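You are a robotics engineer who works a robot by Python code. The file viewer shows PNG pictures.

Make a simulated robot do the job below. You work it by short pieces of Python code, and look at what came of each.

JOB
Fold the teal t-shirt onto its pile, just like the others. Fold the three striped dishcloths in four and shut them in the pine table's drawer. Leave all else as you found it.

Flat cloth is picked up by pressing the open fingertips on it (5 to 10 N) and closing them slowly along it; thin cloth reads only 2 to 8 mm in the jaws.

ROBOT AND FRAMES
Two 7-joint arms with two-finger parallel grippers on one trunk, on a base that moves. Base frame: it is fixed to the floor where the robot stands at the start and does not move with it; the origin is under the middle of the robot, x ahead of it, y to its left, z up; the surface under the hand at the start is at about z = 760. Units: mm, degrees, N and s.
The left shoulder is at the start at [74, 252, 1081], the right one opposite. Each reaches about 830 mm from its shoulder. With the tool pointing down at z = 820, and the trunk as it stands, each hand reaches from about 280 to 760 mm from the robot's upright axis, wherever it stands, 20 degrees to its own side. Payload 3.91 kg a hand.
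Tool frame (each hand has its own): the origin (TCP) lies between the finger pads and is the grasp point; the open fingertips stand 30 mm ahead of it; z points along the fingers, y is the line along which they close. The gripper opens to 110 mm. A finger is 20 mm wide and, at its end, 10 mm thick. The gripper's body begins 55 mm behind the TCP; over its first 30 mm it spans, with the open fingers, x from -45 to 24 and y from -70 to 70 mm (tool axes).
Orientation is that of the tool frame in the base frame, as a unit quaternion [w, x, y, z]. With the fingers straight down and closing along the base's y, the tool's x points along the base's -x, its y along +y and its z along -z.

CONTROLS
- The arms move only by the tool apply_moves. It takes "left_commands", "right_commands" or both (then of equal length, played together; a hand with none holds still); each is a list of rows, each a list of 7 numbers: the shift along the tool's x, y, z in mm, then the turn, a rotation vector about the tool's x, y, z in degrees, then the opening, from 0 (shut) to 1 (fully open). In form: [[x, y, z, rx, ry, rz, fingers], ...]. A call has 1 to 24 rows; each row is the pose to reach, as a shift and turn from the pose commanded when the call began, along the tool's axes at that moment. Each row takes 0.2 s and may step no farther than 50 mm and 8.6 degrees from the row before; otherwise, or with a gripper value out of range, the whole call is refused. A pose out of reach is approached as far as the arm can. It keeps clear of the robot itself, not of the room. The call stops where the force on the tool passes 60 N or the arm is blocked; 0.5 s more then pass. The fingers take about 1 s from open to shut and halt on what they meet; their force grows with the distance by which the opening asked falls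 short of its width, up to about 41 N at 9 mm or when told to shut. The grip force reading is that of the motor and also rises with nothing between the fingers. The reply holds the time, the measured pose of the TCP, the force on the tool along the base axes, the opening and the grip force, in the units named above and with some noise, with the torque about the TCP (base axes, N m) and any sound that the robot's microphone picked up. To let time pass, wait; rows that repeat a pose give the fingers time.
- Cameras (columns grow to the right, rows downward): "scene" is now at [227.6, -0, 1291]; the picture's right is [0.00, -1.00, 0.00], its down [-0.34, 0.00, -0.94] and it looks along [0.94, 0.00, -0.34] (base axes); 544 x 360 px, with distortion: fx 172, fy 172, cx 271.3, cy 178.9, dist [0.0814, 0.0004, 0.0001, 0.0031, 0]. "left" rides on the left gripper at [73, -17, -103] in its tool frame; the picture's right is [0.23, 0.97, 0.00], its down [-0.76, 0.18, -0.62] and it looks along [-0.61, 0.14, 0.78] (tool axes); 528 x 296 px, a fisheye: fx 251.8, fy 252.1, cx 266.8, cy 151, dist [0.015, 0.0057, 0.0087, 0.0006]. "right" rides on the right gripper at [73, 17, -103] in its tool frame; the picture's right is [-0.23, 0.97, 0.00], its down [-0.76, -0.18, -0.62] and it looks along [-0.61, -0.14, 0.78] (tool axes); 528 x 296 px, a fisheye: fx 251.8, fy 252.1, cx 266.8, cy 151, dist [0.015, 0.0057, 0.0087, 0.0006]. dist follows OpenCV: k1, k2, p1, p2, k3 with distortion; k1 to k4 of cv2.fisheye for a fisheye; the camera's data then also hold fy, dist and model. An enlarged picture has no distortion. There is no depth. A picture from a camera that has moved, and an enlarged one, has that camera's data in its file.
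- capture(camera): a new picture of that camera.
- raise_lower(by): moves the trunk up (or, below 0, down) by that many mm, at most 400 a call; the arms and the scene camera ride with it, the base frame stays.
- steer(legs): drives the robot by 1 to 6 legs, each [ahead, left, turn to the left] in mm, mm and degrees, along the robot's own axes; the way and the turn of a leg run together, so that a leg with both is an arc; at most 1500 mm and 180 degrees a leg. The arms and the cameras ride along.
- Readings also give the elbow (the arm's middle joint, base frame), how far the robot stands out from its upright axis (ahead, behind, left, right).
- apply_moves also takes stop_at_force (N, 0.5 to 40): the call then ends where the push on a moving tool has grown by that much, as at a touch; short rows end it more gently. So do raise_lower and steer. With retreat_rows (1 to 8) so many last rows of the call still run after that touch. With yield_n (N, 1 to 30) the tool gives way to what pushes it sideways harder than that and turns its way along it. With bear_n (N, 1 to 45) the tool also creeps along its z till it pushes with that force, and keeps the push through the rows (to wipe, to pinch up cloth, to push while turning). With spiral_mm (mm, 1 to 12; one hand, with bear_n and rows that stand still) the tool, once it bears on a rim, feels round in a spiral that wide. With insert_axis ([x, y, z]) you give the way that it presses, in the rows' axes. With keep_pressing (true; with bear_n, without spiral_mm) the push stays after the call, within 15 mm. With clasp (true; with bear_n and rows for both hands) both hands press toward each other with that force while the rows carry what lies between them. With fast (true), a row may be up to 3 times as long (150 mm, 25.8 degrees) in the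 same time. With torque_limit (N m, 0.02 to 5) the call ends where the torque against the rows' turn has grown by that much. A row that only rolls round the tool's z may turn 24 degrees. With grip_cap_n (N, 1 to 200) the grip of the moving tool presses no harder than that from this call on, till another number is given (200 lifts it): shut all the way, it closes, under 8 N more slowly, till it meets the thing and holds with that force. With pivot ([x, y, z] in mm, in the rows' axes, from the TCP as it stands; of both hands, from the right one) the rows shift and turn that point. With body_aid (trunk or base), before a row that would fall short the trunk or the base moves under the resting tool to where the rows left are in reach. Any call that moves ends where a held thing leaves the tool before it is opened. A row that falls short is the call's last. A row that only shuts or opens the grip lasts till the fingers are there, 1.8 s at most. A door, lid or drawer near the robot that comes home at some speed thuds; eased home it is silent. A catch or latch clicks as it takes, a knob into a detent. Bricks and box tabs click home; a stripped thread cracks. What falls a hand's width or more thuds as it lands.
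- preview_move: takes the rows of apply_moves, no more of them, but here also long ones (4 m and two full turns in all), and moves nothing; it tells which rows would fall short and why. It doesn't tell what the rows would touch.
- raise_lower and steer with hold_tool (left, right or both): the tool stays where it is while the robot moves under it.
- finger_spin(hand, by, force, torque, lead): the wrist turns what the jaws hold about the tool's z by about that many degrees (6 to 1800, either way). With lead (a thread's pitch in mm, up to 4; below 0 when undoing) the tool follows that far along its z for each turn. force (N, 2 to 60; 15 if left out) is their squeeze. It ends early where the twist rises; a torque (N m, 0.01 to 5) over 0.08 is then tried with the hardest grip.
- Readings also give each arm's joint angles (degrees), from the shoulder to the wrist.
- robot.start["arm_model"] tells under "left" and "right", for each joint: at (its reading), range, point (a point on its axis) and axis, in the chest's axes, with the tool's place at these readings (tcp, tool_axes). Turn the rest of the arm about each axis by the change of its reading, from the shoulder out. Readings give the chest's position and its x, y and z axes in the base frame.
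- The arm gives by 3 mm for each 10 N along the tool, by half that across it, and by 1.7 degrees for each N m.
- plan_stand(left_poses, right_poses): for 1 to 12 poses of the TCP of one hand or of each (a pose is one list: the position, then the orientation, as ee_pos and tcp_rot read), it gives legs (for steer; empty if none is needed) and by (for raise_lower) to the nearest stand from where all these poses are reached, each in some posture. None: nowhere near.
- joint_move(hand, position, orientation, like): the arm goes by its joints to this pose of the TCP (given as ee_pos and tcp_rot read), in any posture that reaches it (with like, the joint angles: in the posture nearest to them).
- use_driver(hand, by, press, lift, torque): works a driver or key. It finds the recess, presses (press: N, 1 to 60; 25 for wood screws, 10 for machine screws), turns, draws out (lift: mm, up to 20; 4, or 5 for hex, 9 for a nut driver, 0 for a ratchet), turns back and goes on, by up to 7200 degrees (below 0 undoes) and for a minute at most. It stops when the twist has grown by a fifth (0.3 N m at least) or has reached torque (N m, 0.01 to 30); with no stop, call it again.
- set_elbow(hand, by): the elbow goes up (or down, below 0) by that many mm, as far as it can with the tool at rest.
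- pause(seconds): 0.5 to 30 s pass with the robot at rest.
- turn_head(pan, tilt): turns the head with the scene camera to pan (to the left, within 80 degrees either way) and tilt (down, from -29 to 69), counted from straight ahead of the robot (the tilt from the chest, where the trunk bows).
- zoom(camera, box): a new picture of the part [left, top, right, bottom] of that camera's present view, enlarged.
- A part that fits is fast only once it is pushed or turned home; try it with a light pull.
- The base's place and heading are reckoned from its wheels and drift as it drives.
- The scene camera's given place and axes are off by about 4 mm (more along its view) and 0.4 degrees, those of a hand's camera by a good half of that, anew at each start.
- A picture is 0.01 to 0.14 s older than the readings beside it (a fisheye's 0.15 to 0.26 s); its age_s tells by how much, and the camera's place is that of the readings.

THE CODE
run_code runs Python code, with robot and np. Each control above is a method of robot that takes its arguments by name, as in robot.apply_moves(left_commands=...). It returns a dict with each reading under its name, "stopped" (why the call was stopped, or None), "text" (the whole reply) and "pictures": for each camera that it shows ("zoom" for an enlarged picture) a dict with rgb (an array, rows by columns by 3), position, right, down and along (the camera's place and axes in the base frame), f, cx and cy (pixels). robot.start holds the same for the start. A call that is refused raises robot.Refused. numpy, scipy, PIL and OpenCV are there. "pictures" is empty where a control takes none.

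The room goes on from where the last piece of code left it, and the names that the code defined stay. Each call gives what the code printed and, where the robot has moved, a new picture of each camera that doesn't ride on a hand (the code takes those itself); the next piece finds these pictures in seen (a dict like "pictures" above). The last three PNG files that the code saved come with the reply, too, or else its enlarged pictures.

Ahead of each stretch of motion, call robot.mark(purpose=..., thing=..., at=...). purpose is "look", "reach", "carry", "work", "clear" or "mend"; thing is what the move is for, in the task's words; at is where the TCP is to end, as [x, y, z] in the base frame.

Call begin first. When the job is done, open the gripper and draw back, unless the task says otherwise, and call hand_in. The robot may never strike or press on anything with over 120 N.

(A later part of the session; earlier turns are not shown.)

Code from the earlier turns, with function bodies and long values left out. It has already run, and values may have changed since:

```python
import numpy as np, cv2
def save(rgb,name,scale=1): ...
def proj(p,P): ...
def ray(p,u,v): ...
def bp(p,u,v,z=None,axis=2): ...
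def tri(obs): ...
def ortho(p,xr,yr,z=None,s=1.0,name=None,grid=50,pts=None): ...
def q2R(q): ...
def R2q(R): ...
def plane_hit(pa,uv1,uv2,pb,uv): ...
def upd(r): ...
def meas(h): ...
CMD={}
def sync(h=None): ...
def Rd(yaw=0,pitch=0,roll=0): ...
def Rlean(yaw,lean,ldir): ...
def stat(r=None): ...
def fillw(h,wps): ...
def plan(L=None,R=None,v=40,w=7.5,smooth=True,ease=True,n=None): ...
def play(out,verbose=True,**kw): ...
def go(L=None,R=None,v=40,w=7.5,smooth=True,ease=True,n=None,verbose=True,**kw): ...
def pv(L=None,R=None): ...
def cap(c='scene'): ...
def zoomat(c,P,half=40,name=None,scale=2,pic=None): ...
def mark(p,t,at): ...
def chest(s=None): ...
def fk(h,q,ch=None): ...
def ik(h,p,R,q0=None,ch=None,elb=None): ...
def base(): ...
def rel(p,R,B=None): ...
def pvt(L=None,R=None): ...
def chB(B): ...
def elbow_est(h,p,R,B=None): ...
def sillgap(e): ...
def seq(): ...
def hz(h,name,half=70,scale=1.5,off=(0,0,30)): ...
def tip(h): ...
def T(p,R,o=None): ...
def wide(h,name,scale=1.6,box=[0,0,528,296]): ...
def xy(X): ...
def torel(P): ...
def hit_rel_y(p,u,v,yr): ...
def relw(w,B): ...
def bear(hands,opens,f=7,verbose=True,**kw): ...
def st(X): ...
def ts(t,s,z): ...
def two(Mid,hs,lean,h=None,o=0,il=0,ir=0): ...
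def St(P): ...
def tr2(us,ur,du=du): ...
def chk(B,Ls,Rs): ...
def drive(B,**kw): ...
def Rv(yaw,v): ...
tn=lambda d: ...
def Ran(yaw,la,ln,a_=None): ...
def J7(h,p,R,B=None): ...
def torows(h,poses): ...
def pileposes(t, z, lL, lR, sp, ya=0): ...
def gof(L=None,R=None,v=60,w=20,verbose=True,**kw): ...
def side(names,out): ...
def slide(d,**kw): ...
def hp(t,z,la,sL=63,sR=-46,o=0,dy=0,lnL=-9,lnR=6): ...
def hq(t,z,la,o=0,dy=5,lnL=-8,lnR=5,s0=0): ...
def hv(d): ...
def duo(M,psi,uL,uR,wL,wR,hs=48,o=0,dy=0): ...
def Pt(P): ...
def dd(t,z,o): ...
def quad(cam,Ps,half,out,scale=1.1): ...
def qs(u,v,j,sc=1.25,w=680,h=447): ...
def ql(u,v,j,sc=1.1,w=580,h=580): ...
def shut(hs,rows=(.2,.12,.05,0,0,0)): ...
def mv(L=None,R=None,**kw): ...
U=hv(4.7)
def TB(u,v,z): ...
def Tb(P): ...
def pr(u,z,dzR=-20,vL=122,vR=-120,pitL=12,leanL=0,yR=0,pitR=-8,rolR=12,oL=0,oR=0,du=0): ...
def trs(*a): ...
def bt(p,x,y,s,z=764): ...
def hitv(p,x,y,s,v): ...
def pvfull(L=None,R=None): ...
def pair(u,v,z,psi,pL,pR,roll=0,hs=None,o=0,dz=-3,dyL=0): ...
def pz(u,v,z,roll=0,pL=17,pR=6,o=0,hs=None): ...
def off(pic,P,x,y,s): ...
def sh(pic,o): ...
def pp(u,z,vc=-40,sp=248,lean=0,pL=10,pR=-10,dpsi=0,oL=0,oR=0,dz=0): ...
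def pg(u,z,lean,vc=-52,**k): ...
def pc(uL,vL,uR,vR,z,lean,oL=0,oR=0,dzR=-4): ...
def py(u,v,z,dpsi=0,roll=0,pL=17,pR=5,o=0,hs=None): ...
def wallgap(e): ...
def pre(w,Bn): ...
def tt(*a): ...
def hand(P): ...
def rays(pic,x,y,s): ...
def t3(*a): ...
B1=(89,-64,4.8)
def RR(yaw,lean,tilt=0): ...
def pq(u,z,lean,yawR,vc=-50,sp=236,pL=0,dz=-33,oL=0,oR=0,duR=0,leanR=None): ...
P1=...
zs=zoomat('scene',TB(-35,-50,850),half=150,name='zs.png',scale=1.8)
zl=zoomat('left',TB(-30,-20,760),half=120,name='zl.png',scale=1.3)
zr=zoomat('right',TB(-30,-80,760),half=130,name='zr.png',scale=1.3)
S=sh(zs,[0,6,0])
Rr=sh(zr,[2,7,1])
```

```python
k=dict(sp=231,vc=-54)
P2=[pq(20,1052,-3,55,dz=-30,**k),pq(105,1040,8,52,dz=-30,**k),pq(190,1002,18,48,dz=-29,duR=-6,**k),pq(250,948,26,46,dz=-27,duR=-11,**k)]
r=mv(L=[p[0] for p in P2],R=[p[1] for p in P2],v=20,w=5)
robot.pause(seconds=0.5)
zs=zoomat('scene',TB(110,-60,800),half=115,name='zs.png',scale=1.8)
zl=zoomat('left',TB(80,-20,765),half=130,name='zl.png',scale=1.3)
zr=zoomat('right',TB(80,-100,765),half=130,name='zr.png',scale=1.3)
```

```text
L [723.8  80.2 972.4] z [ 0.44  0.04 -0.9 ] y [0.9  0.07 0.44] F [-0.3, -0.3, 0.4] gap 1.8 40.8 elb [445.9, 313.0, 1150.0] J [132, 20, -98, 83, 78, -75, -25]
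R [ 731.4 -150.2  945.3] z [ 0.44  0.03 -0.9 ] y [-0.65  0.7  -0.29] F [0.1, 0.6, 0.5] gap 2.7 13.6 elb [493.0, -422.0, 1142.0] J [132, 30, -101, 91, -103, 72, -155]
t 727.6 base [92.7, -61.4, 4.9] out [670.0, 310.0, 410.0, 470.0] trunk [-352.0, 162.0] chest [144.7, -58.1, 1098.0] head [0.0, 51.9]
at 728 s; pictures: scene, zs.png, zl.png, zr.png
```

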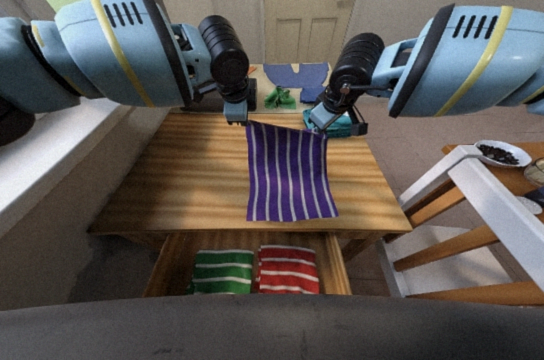

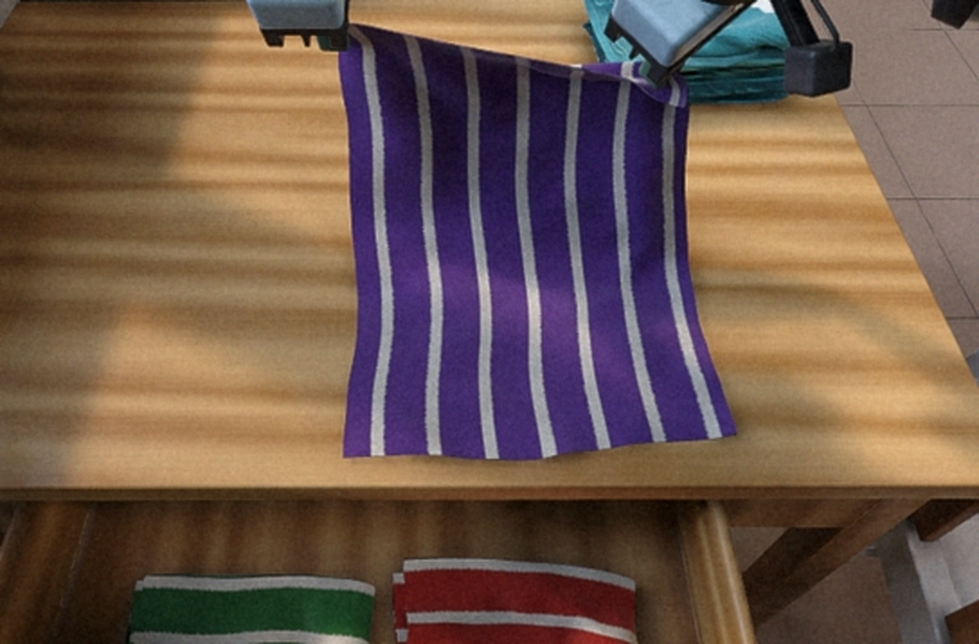

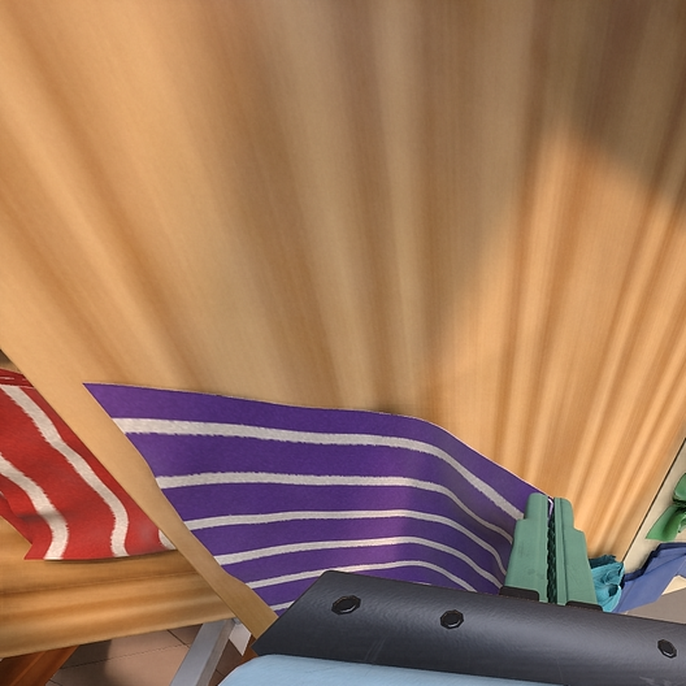

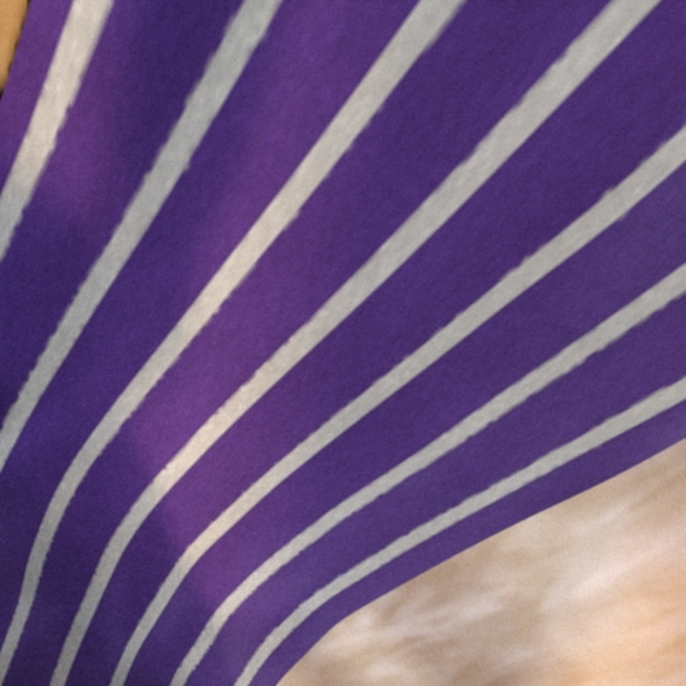

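```python
S=sh(zs,[0,6,0])
for px in ((344,457),(378,456),(490,459),(548,457),(657,441),(735,434),(357,300),(690,290)): print(px,bt(S,px[0],px[1],1.8,764))
print(bt(zl,83,383,1.3,764),bt(zl,300,404,1.3,764))
t3((S,344,457,1.8),(zl,83,383,1.3))
```

```text
(344, 457) [ 22.  53. 764.]
(378, 456) [ 23.  29. 764.]
(490, 459) [ 21. -49. 764.]
(548, 457) [ 23. -90. 764.]
(657, 441) [  36. -168.  764.]
(735, 434) [  42. -224.  764.]
(357, 300) [158.  55. 764.]
(690, 290) [ 170. -217.  764.]
[ 11.  51. 764.] [113.  53. 764.]
[ 17.  52. 774.] [138.  44. -93.] [1.4, 1.4]
at 728 s; pictures: none, as the robot has not moved
```

```python
P3=[pq(290,934,28,46,dz=-25,duR=-27,sp=230,vc=-64)]
r=mv(L=[p[0] for p in P3],R=[p[1] for p in P3],v=12,w=5)
robot.pause(seconds=0.5)
zs=zoomat('scene',TB(150,-70,800),half=105,name='zs.png',scale=1.8)
zl=zoomat('left',TB(120,-20,765),half=130,name='zl.png',scale=1.3)
```

```text
L [763.6  72.9 957.9] z [ 0.47  0.04 -0.88] y [0.88 0.07 0.47] F [-0.1, 0.1, 0.2] gap 1.8 40.4 elb [456.9, 284.0, 1138.9] J [130, 15, -99, 72, 76, -71, -29]
R [ 755.2 -158.4  932.6] z [ 0.47  0.04 -0.88] y [-0.64  0.7  -0.31] F [0.3, 0.4, 0.7] gap 2.7 14.1 elb [495.9, -421.3, 1131.9] J [130, 29, -101, 87, -106, 69, -158]
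t 730.0 base [92.7, -61.4, 4.9] out [710.0, 310.0, 380.0, 470.0] trunk [-352.0, 162.0] chest [144.7, -58.3, 1098.5] head [0.0, 51.9]
at 730 s; pictures: scene, zs.png, zl.png
```

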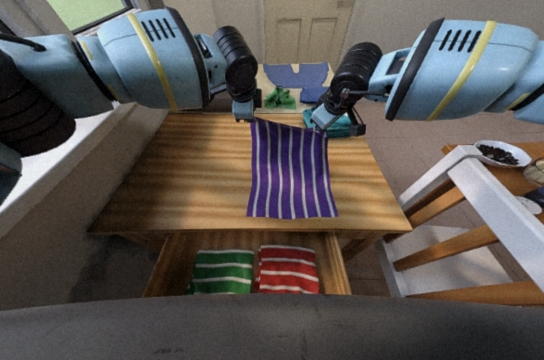

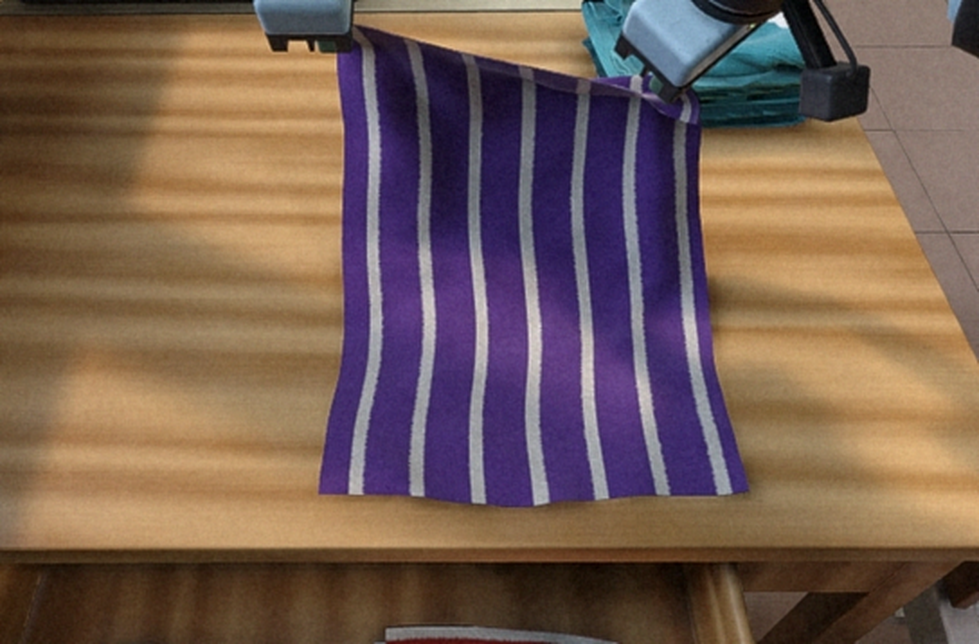

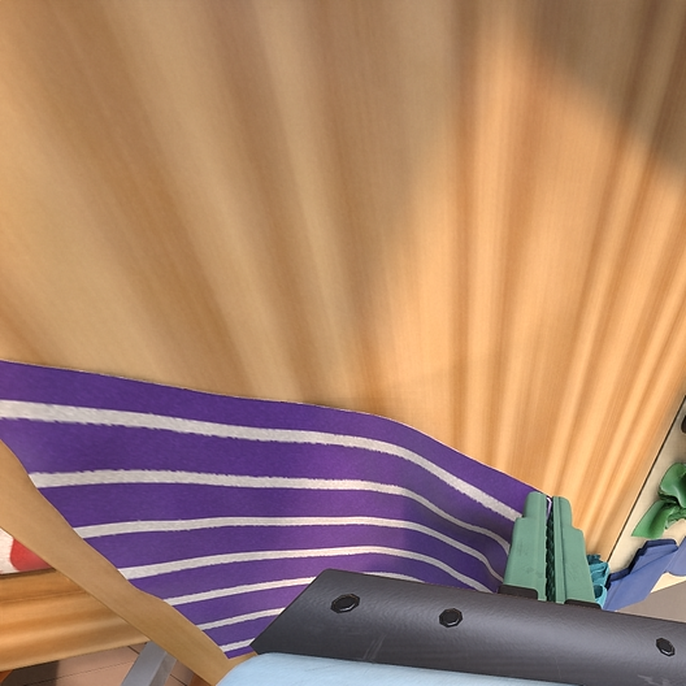

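```python
S=sh(zs,[0,6,0])
for px in ((319,494),(356,494),(478,503),(541,505),(660,494),(749,492),(341,370),(715,370),(343,300),(708,300)): print(px,bt(S,px[0],px[1],1.8,764))
zl=zoomat('left',TB(50,40,765),half=70,name='zl.png',scale=1.3)
zr=wide('R','zr.png',1.5)
```

```text
(319, 494) [ 37.  55. 764.]
(356, 494) [ 37.  31. 764.]
(478, 503) [ 31. -48. 764.]
(541, 505) [ 30. -88. 764.]
(660, 494) [  38. -166.  764.]
(749, 492) [  40. -224.  764.]
(341, 370) [134.  48. 764.]
(715, 370) [ 136. -222.  764.]
(343, 300) [199.  52. 764.]
(708, 300) [ 201. -229.  764.]
at 730 s; pictures: zl.png, zr.png
```

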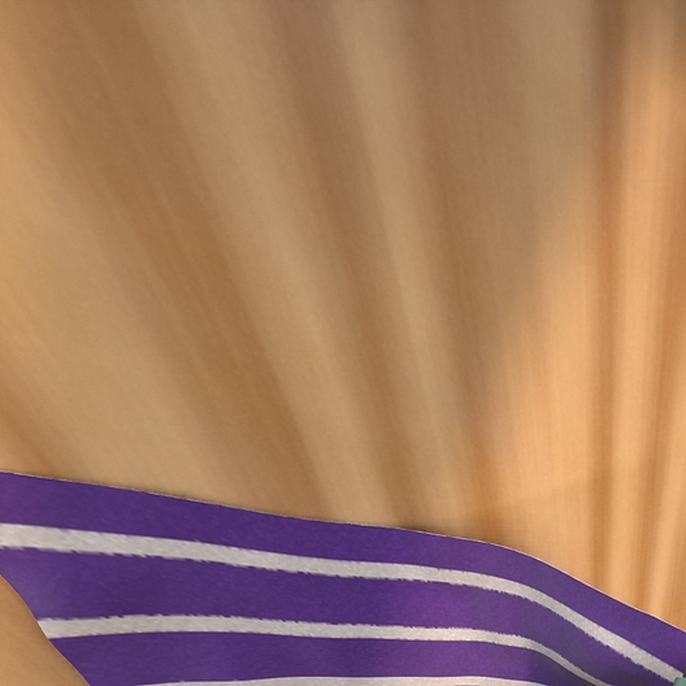

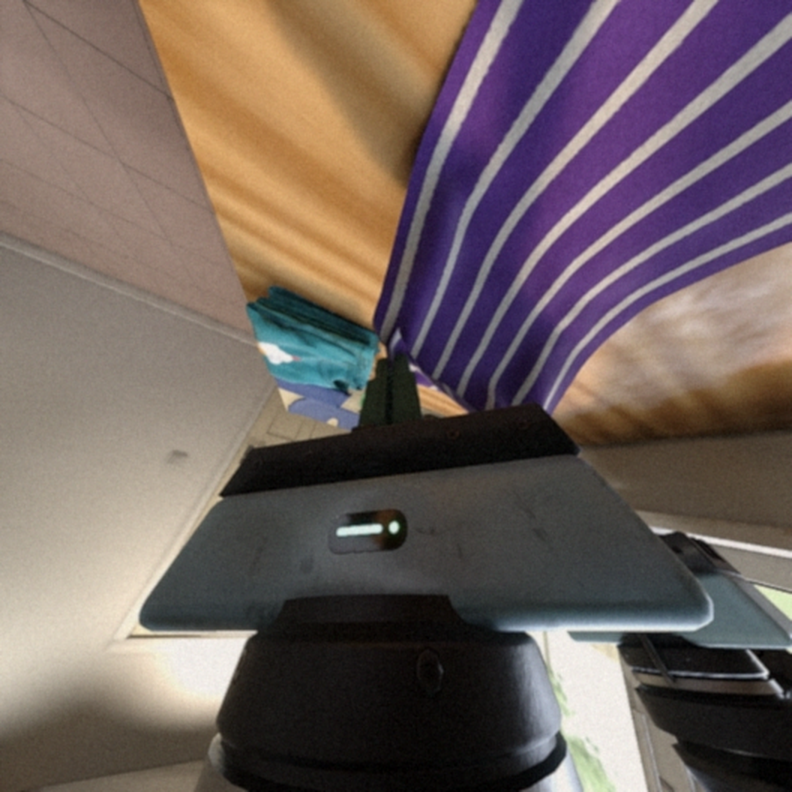

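```python
def pz(uL,zL,uR,zR,lean,yawR,vL=44,sp=229,oL=0,oR=0,pL=0,leanR=None):
    return T(TB(uL,vL,zL),Rd(-85.3,pL,lean),oL),T(TB(uR,vL-sp,zR),RR(yawR,lean if leanR is None else leanR),oR)
P4=[pz(246,926,238,898,30,52,vL=48),pz(194,904,198,877,30,60,vL=46),pz(134,858,150,839,30,70),pz(90,810,115,800,30,80)]
chk(B1,[p[0] for p in P4],[p[1] for p in P4])
r=mv(L=[p[0] for p in P4],R=[p[1] for p in P4],v=18,w=5)
robot.pause(seconds=0.5)
zs=zoomat('scene',TB(120,-80,780),half=95,name='zs.png',scale=1.8)
zl=zoomat('left',TB(100,30,775),half=130,name='zl.png',scale=1.3)
zr=zoomat('right',TB(110,-200,775),half=130,name='zr.png',scale=1.3)
```

```text
(89, -64, 4.8) L d506 w(544,78) sg183 | L d458 w(492,76) sg161 | L d406 w(432,74) sg133 | L d376 w(388,74) sg111 | R d476 w(535,-151) | R d437 w(495,-153) | R d394 w(447,-155) | R d370 w(412,-155)
L [565.1  50.1 833.7] z [ 0.5   0.04 -0.87] y [0.86 0.07 0.5 ] F [0.0, -0.5, 0.1] gap 1.8 40.9 elb [443.9, 333.0, 1096.0] J [124, 24, -110, 119, 52, -77, 13]
R [ 607.  -176.   823.4] z [ 0.49  0.04 -0.87] y [-0.86  0.18 -0.48] F [0.2, 1.0, 0.9] gap 2.7 13.9 elb [477.0, -470.0, 1099.2] J [126, 38, -114, 121, -129, 69, -159]
t 734.4 base [92.7, -61.4, 4.9] out [530.0, 310.0, 430.0, 510.0] trunk [-352.0, 162.0] chest [145.3, -58.3, 1096.1] head [0.0, 51.9]
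at 735 s; pictures: scene, zs.png, zl.png, zr.png
```

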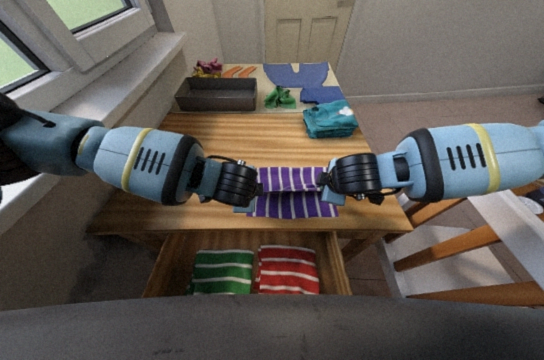

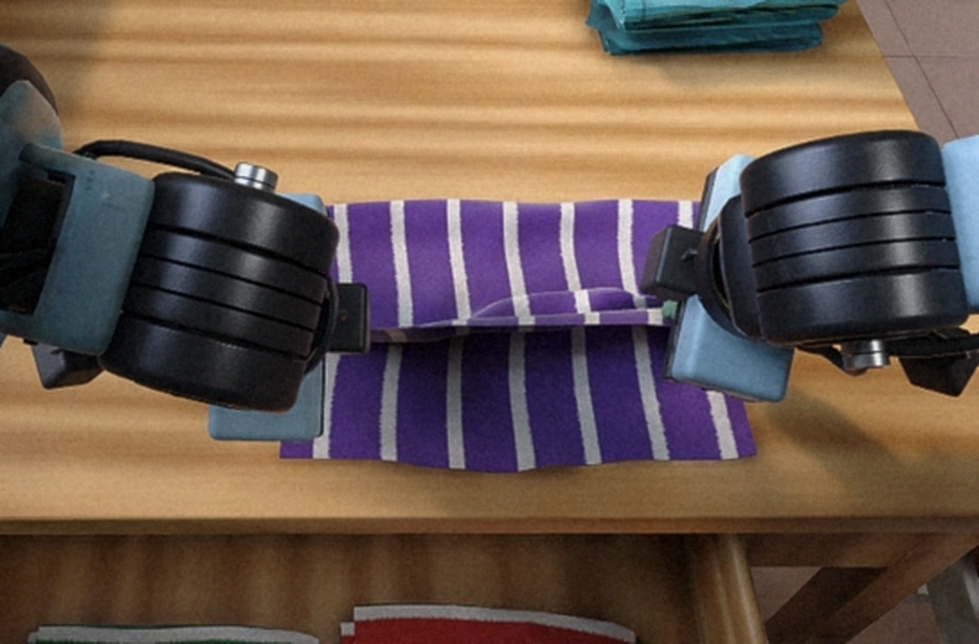

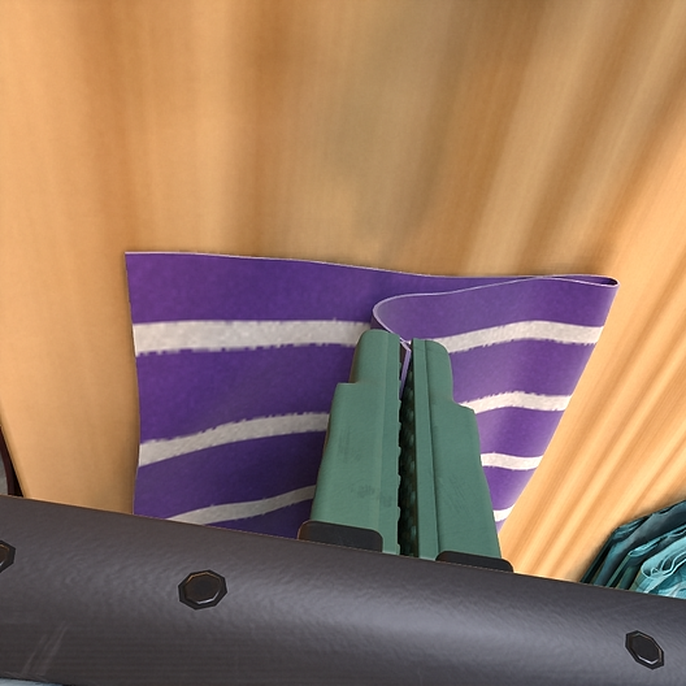

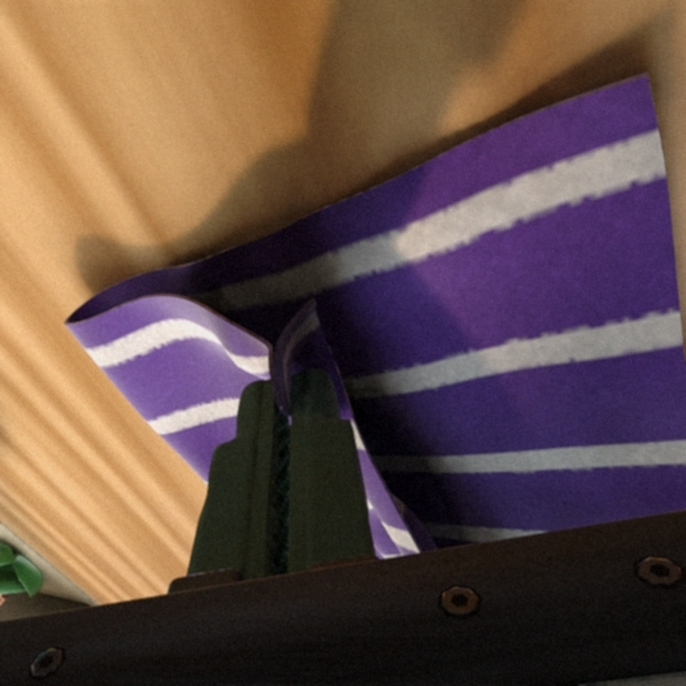

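```python
S=sh(zs,[0,6,0]);Rr=sh(zr,[2,7,1])
print('hem L',bt(zl,125,252,1.3,765),bt(S,280,457,1.8,765),'fold L',[bt(zl,618,283,1.3,z) for z in (768,775,782)])
print('hem R',bt(Rr,648,73,1.3,767),bt(S,756,455,1.8,767),'fold R',[bt(Rr,66,322,1.3,z) for z in (768,775,782)])
print('fold scene',[bt(S,x,202,1.8,778) for x in (335,510,690)])
t3((S,328,205,1.8),(zl,618,283,1.3))
print('tab',[tuple(map(int,bt(Rr,314,300,1.3,z))) for z in (770,780,790,800)])
print('strip edge');
for a,b in (((655,325),(360,435)),((590,325),(405,545))):
    t3((S,a[0],a[1],1.8),(Rr,b[0],b[1],1.3))
zs2=zoomat('scene',TB(110,-110,790),half=40,name='zs2.png',scale=1.8)
zr2=hz('R','zr2.png',half=60,scale=1.4,off=(0,0,35))
print(np.round(Tb(np.array(zr['position']))))
```

```text
hem L [ 30.  57. 765.] [ 37.  55. 765.] fold L [array([234.,  50., 768.]), array([224.,  53., 775.]), array([213.,  56., 782.])]
hem R [  35. -215.  767.] [  39. -222.  767.] fold R [array([ 244., -215.,  768.]), array([ 232., -217.,  775.]), array([ 220., -218.,  782.])]
fold scene [array([225.,  33., 778.]), array([226., -90., 778.]), array([ 227., -216.,  778.])]
[246.  43. 756.] [ 47.  70. 117.] [4.1, 4.1]
tab [(120, -194, 770), (112, -198, 780), (105, -202, 790), (97, -206, 800)]
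strip edge
[ 105. -167.  802.] [  58. -159.    0.] [1.6, 1.6]
[ 102. -127.  807.] [  57. -120.   -9.] [0.0, 0.0]
[  21. -251.  896.]
at 735 s; pictures: zs2.png, zr2.png
```

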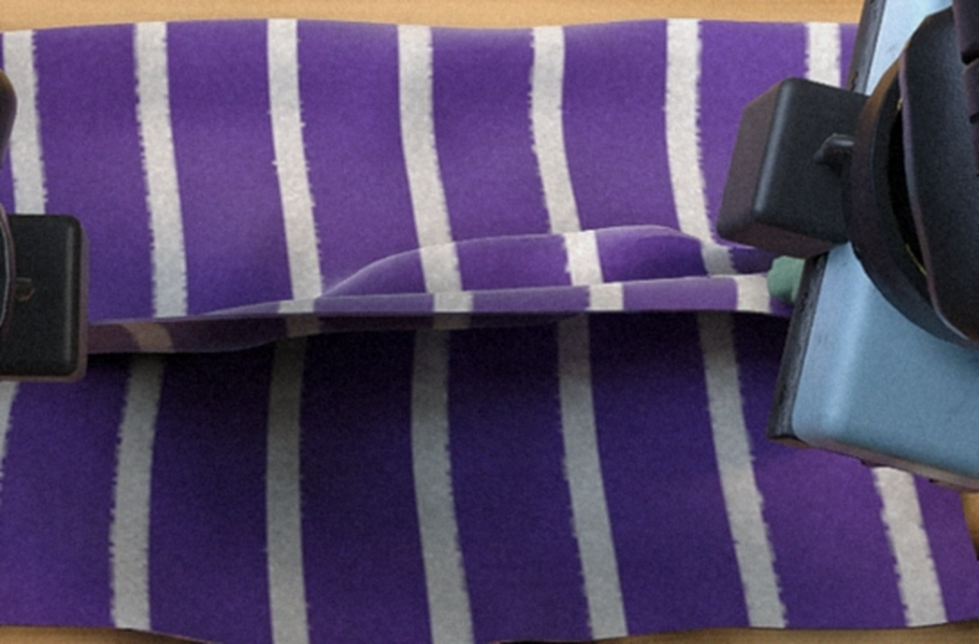

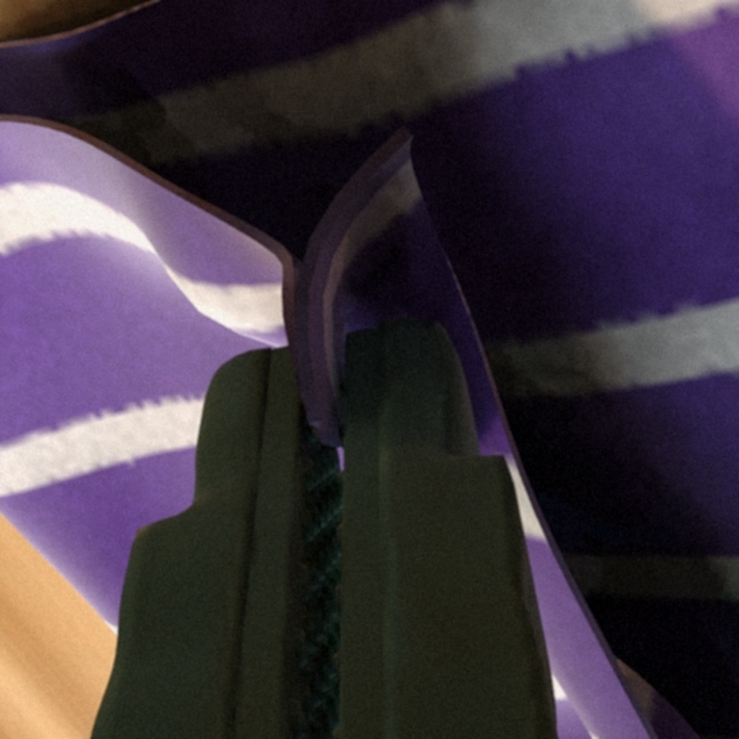

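```python
P5=[pz(74,795,96,789,30,82,vL=43,leanR=24),pz(64,786,82,781,30,82,vL=43,leanR=18)]
r=mv(L=[p[0] for p in P5],R=[p[1] for p in P5],v=9,w=3)
robot.pause(seconds=0.5)
zs=zoomat('scene',TB(110,-80,770),half=80,name='zs.png',scale=1.8)
zl=zoomat('left',TB(80,30,775),half=130,name='zl.png',scale=1.3)
zr=zoomat('right',TB(90,-200,775),half=130,name='zr.png',scale=1.3)
```

```text
L [539.1  47.8 809.7] z [ 0.5   0.04 -0.87] y [0.86 0.07 0.5 ] F [-0.1, -0.1, 0.4] gap 1.8 41.4 elb [444.1, 331.2, 1079.1] J [120, 23, -112, 122, 47, -78, 18]
R [ 579.6 -179.7  807. ] z [ 0.31  0.02 -0.95] y [-0.94  0.14 -0.3 ] F [0.3, 0.3, 0.5] gap 2.7 13.7 elb [477.2, -468.0, 1102.1] J [126, 38, -115, 119, -116, 67, -167]
t 736.6 base [92.7, -61.4, 4.9] out [520.0, 310.0, 430.0, 510.0] trunk [-352.0, 162.0] chest [144.8, -58.4, 1098.5] head [0.0, 51.9]
at 737 s; pictures: scene, zs.png, zl.png, zr.png
```

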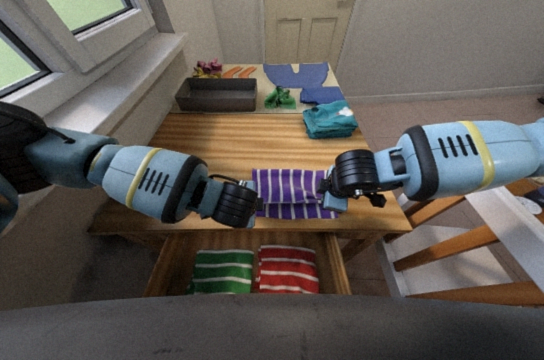

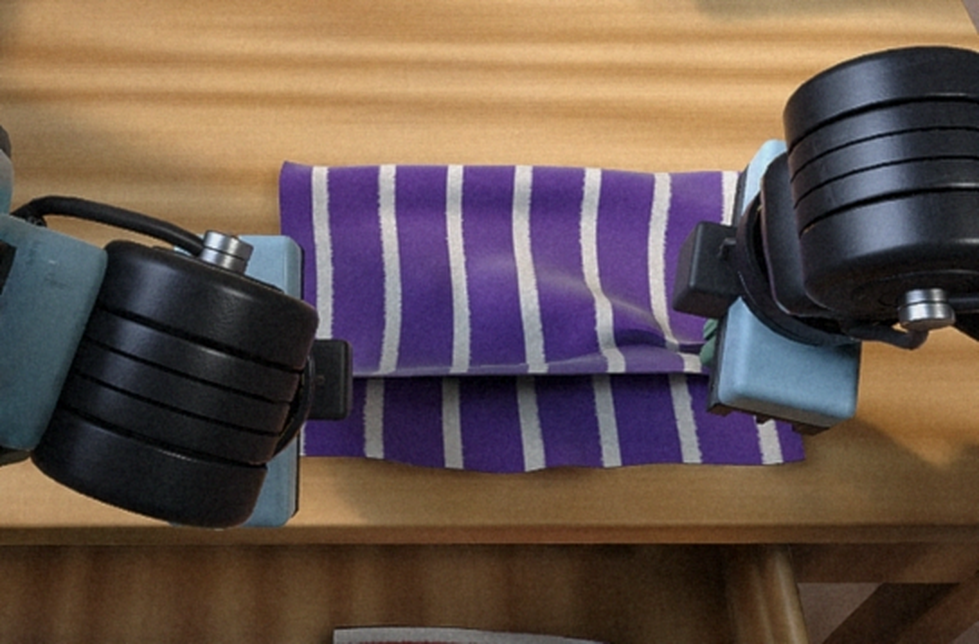

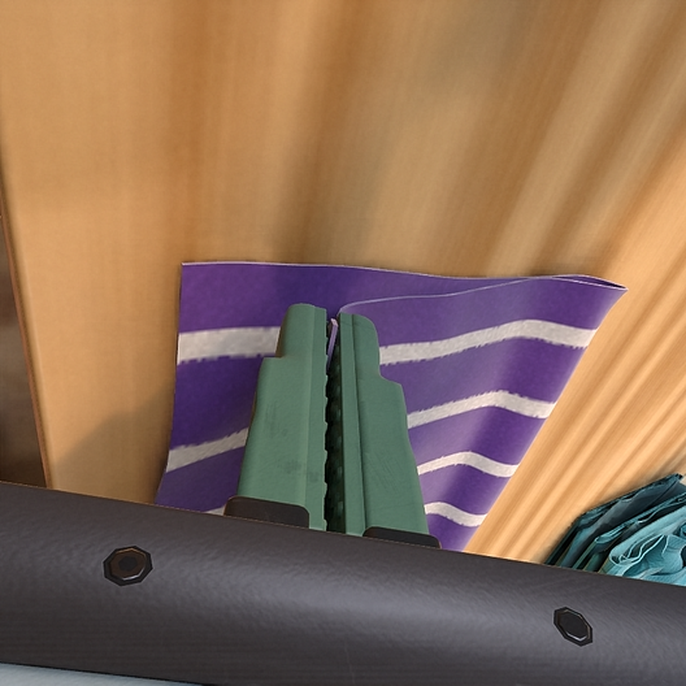

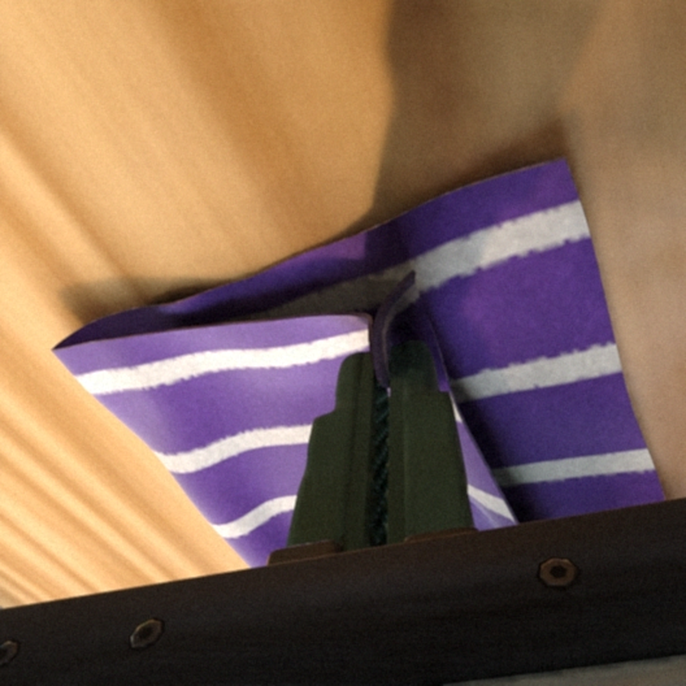

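```python
S=sh(zs,[0,6,0]);Rr=sh(zr,[2,7,1])
print('hem L',bt(zl,182,263,1.3,765),'fold L',[bt(zl,627,288,1.3,z) for z in (768,775)],'clamp',bt(zl,335,320,1.3,790))
print('hem R',bt(Rr,566,159,1.3,767),'fold R',[bt(Rr,53,348,1.3,z) for z in (768,775)],'tab',[bt(Rr,412,272,1.3,z) for z in (770,776,782)])
print('fold scene',[bt(S,x,y,1.8,775) for x,y in ((285,162),(522,167),(730,172))])
print('top edge',[bt(S,x,y,1.8,z) for x,y,z in ((388,375,792),(535,374,790),(690,372,785))])
print('hem',[bt(S,x,y,1.8,765) for x,y in ((375,458),(530,470),(690,462),(803,458))])
```

```text
hem L [ 30.  58. 765.] fold L [array([244.,  45., 768.]), array([229.,  50., 775.])] clamp [ 63.  53. 790.]
hem R [  31. -213.  767.] fold R [array([ 225., -221.,  768.]), array([ 213., -222.,  775.])] tab [array([  73., -203.,  770.]), array([  70., -205.,  776.]), array([  68., -207.,  782.])]
fold scene [array([222.,  49., 775.]), array([219., -93., 775.]), array([ 216., -216.,  775.])]
top edge [array([ 67., -15., 792.]), array([ 69., -88., 790.]), array([  74., -167.,  785.])]
hem [array([ 35.,  -9., 765.]), array([ 29., -86., 765.]), array([  34., -165.,  765.]), array([  37., -222.,  765.])]
at 737 s; pictures: none, as the robot has not moved
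```

```python
P6=[pz(50,785,64,780,30,82,vL=43,sp=231,leanR=18)]
r=mv(L=[p[0] for p in P6],R=[p[1] for p in P6],v=7,w=3,verbose=False)
mark('clear','purple striped dishcloth, let go after the first fold',TB(35,40,850))
P7=[pz(48,785,63,780,30,82,vL=43,sp=231,leanR=17,oL=.1,oR=.1),pz(44,786,61,781,29,82,vL=43,sp=231,leanR=15,oL=.2,oR=.2),pz(40,790,59,785,28,82,vL=44,sp=232,leanR=13,oL=.3,oR=.28),pz(36,803,58,799,25,81,vL=46,sp=234,leanR=11,oL=.36,oR=.3)]
play({'L':[p[0] for p in P7],'R':[p[1] for p in P7]},verbose=False)
L1=[T(TB(34,46,830),Rd(-78,4,20),.38),T(TB(38,30,862),Rd(-50,10,10),.38)]
R1=[T(TB(66,-192,828),RR(74,8),.34),T(TB(130,-195,870),RR(45,4),.4)]
chk(B1,L1,R1)
r=mv(L=L1,R=R1,v=24,w=6.5)
robot.pause(seconds=0.5)
zs=zoomat('scene',TB(120,-80,770),half=75,name='zs.png',scale=1.8)
zl=zoomat('left',TB(100,-20,775),half=130,name='zl.png',scale=1.3)
zr=zoomat('right',TB(110,-150,775),half=130,name='zr.png',scale=1.3)
```

```text
(89, -64, 4.8) L d346 w(365,81) sg120 | L d371 w(392,69) sg145 | R d385 w(441,-162) | R d459 w(520,-165)
L [521.1  33.9 888.7] z [ 0.24 -0.02 -0.97] y [0.74 0.65 0.17] F [0.0, 0.0, 0.3] gap 39.9 0.1 elb [438.0, 343.0, 1099.9] J [123, 26, -95, 120, 75, -83, 40]
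R [ 635.1 -184.4  896.7] z [ 0.07  0.01 -1.  ] y [-0.7   0.71 -0.04] F [-0.1, -0.5, 0.2] gap 43.8 0.1 elb [480.0, -455.0, 1139.0] J [132, 36, -106, 100, -85, 77, -156]
t 741.7 base [92.7, -61.4, 4.9] out [580.0, 310.0, 430.0, 500.0] trunk [-352.0, 162.0] chest [144.9, -58.5, 1098.1] head [0.0, 51.9]
at 742 s; pictures: scene, zs.png, zl.png, zr.png
```

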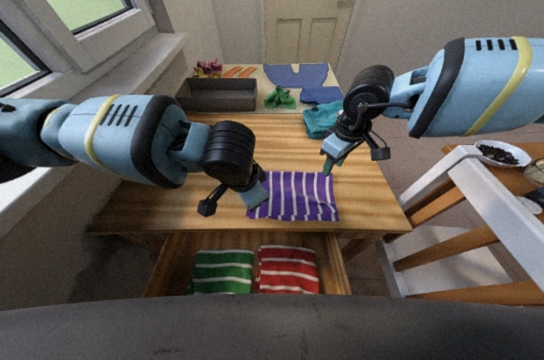

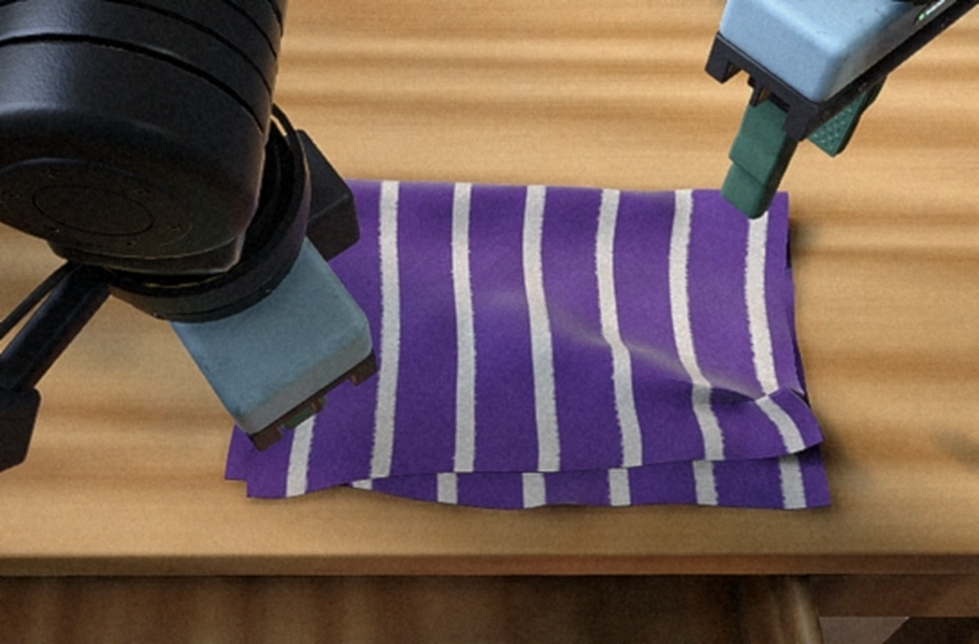

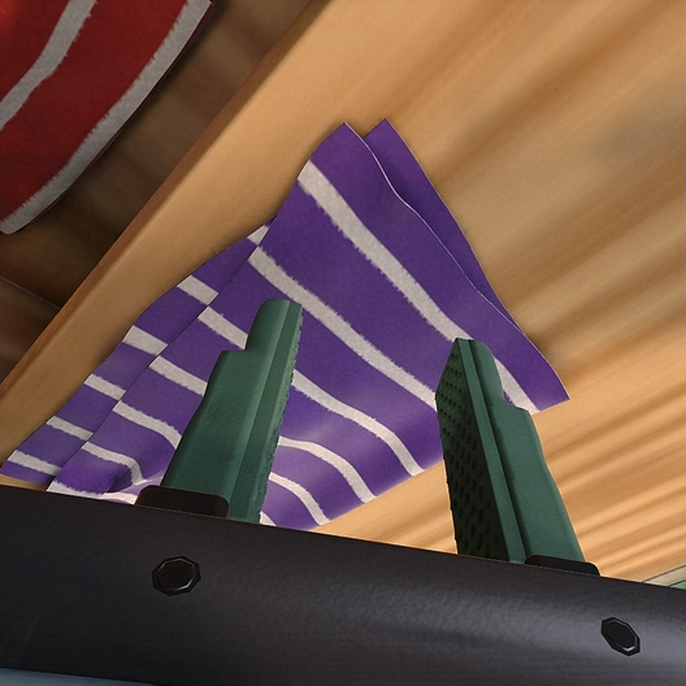

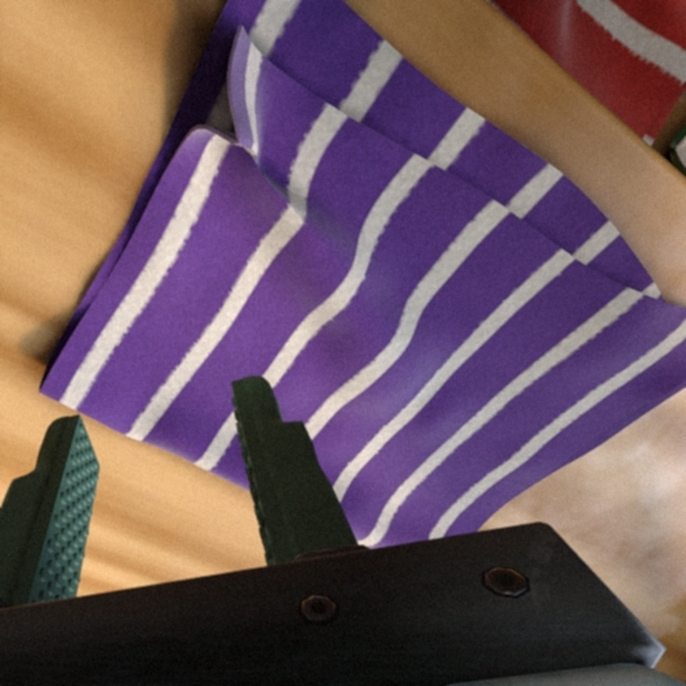

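```python
S=sh(zs,[0,6,0]);Rr=sh(zr,[2,7,1])
print('top edge',[bt(S,x,y,1.8,769) for x,y in ((248,495),(296,495),(380,477),(463,472),(548,471),(631,466),(715,459),(797,450),(821,440))])
print('hem',[bt(S,x,y,1.8,765) for x,y in ((225,479),(362,488),(447,503),(535,507),(620,505),(707,504),(795,509),(830,505))])
print('fold',[bt(S,x,y,1.8,773) for x,y in ((390,181),(463,183),(537,186),(611,189),(685,190),(788,193))])
print('L cam hem',[bt(zl,x,y,1.3,765) for x,y in ((386,119),(183,281),(128,332),(88,378))],'top',[bt(zl,x,y,1.3,769) for x,y in ((345,123),(204,312),(155,362))])
print('ridge');t3((S,765,398,1.8),(Rr,240,140,1.3));t3((S,702,388,1.8),(Rr,298,212,1.3))
print('tab');t3((S,821,440,1.8),(Rr,243,27,1.3));t3((S,715,459,1.8),(Rr,337,110,1.3))
print('R cam',bt(Rr,243,27,1.3,770),bt(Rr,337,110,1.3,769),bt(Rr,42,392,1.3,772),bt(Rr,310,432,1.3,773))
```

```text
top edge [array([ 27.,  45., 769.]), array([ 27.,  23., 769.]), array([ 36., -15., 769.]), array([ 39., -54., 769.]), array([ 40., -93., 769.]), array([  43., -132.,  769.]), array([  47., -172.,  769.]), array([  52., -211.,  769.]), array([  57., -224.,  769.])]
hem [array([ 37.,  57., 765.]), array([ 33.,  -7., 765.]), array([ 26., -46., 765.]), array([ 24., -86., 765.]), array([  25., -126.,  765.]), array([  26., -166.,  765.]), array([  24., -205.,  765.]), array([  26., -222.,  765.])]
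fold [array([214., -19., 773.]), array([212., -59., 773.]), array([ 210., -100.,  773.]), array([ 208., -141.,  773.]), array([ 208., -182.,  773.]), array([ 206., -238.,  773.])]
L cam hem [array([ 32.,  58., 765.]), array([ 21., -49., 765.]), array([ 19., -90., 765.]), array([  21., -130.,  765.])] top [array([ 21.,  47., 769.]), array([ 36., -54., 769.]), array([ 37., -95., 769.])]
ridge
[  69. -196.  786.] [  87. -194.  -19.] [1.0, 1.0]
[  76. -166.  785.] [  86. -164.  -17.] [1.0, 1.0]
tab
[  44. -212.  794.] [  90. -214.  -42.] [1.0, 1.0]
[  46. -170.  772.] [ 111. -172.  -37.] [0.9, 0.9]
R cam [  44. -210.  770.] [  46. -169.  769.] [ 204. -228.  772.] [158. -94. 773.]
at 742 s; pictures: none, as the robot has not moved
```

```python
mark('work','purple striped dishcloth, smooth the corner',TB(46,-192,769))
R1=[T(TB(84,-193,825),Rd(16,9,0),.32),T(TB(66,-192,790),Rd(5,12,0),.3),T(TB(63,-192,774),Rd(5,12,0),.3)]
r=mv(R=R1,v=18,w=6)
Rc=CMD['R'][1]
rows=[list(map(float,Rc.inv().apply(-U*d)))+[0,0,0,.3] for d in (0,0,3,7,11,15,18,18)]
r=upd(robot.apply_moves(right_commands=rows,bear_n=2.5));sync('R');stat(r)
print(np.round(Tb(tip('R'))))
zr=zoomat('right',TB(60,-190,770),half=110,name='zr.png',scale=1.3)
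zl=zoomat('left',TB(60,-170,775),half=60,name='zl.png',scale=1.3)
```

```text
L [520.9  34.1 888.5] z [ 0.24 -0.02 -0.97] y [0.74 0.65 0.17] F [-0.2, 0.2, 0.3] gap 39.9 0.0 elb [438.1, 343.1, 1104.2] J [124, 26, -96, 120, 76, -83, 40]
R [ 563.6 -186.5  800.7] z [ 0.2   0.02 -0.98] y [-0.08  1.   -0.  ] F [0.2, -0.3, 0.9] gap 33.6 0.0 elb [474.0, -474.8, 1094.2] J [124, 39, -113, 119, -110, 69, -94]
t 744.7 base [92.7, -61.4, 4.9] out [490.0, 310.0, 430.0, 520.0] trunk [-352.0, 162.0] chest [144.9, -58.4, 1097.7] head [0.0, 51.9]
L [520.9  34.  888.5] z [ 0.24 -0.02 -0.97] y [0.74 0.65 0.17] F [-0.2, 0.0, 0.7] gap 39.9 0.1 elb [438.1, 343.1, 1104.2] J [124, 26, -96, 120, 76, -83, 40]
R [ 546.9 -188.8  795.3] z [ 0.2   0.02 -0.98] y [-0.09  1.   -0.  ] F [0.1, -0.4, 0.4] gap 33.6 0.0 elb [471.0, -479.1, 1089.1] J [123, 40, -113, 122, -112, 69, -92]
t 746.4 base [92.7, -61.4, 4.9] out [480.0, 310.0, 430.0, 520.0] trunk [-352.0, 162.0] chest [144.9, -58.5, 1097.7] head [0.0, 51.9]
[  46. -193.  769.]
at 747 s; pictures: scene, zr.png, zl.png
```

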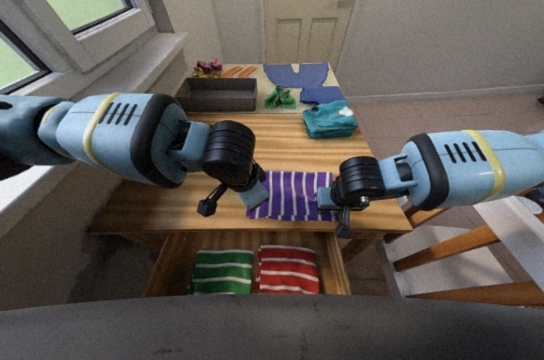

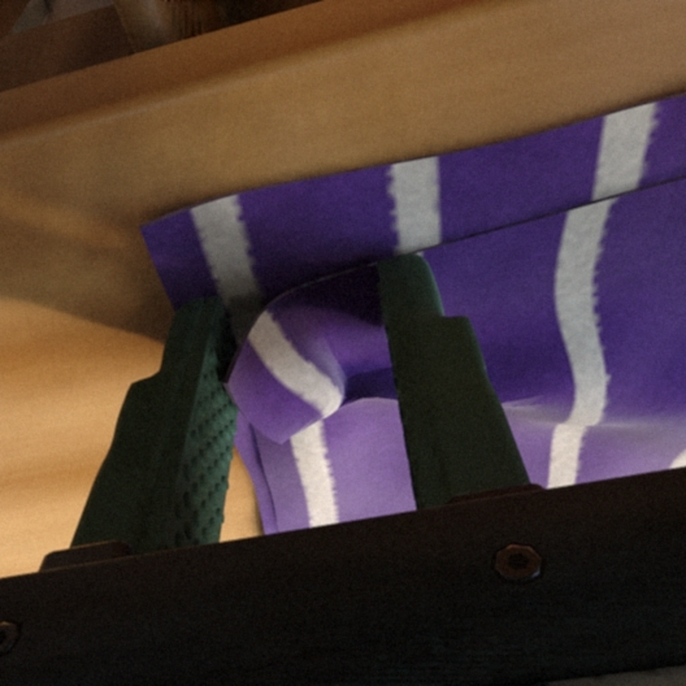

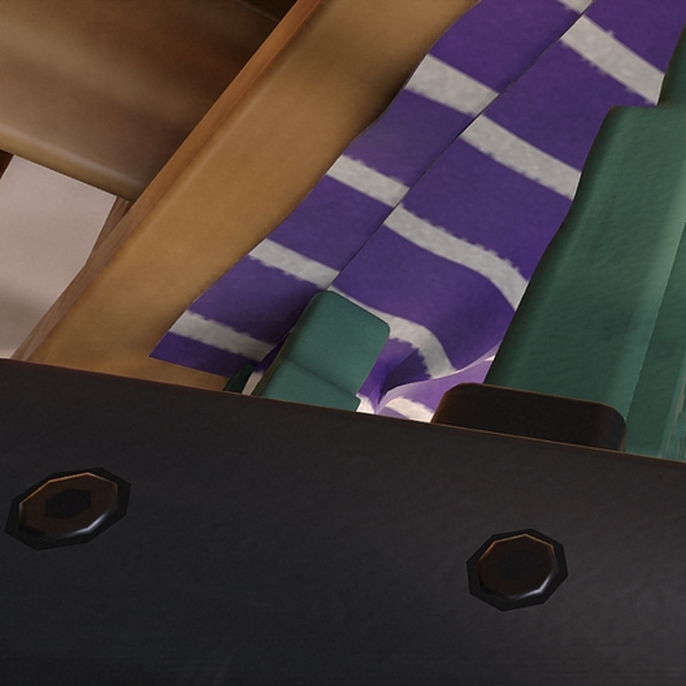

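```python
zr2=hz('R','zr2.png',half=60,scale=1.5,off=(0,0,25))
zs=zoomat('scene',TB(80,-170,775),half=40,name='zs.png',scale=1.8)
Rr=sh(zr,[0,0,0])
print([bt(Rr,228,380,1.3,z) for z in (770,780,790,800)],[bt(Rr,281,442,1.3,z) for z in (770,780,790)],bt(Rr,140,225,1.3,765),bt(Rr,385,262,1.3,768),bt(Rr,345,400,1.3,770))
```

```text
[array([  60., -216.,  770.]), array([  50., -213.,  780.]), array([  40., -209.,  790.]), array([  30., -206.,  800.])] [array([  86., -210.,  770.]), array([  74., -207.,  780.]), array([  62., -204.,  790.])] [  17. -221.  765.] [  36. -175.  768.] [  74. -190.  770.]
at 747 s; pictures: zr2.png, zs.png
```

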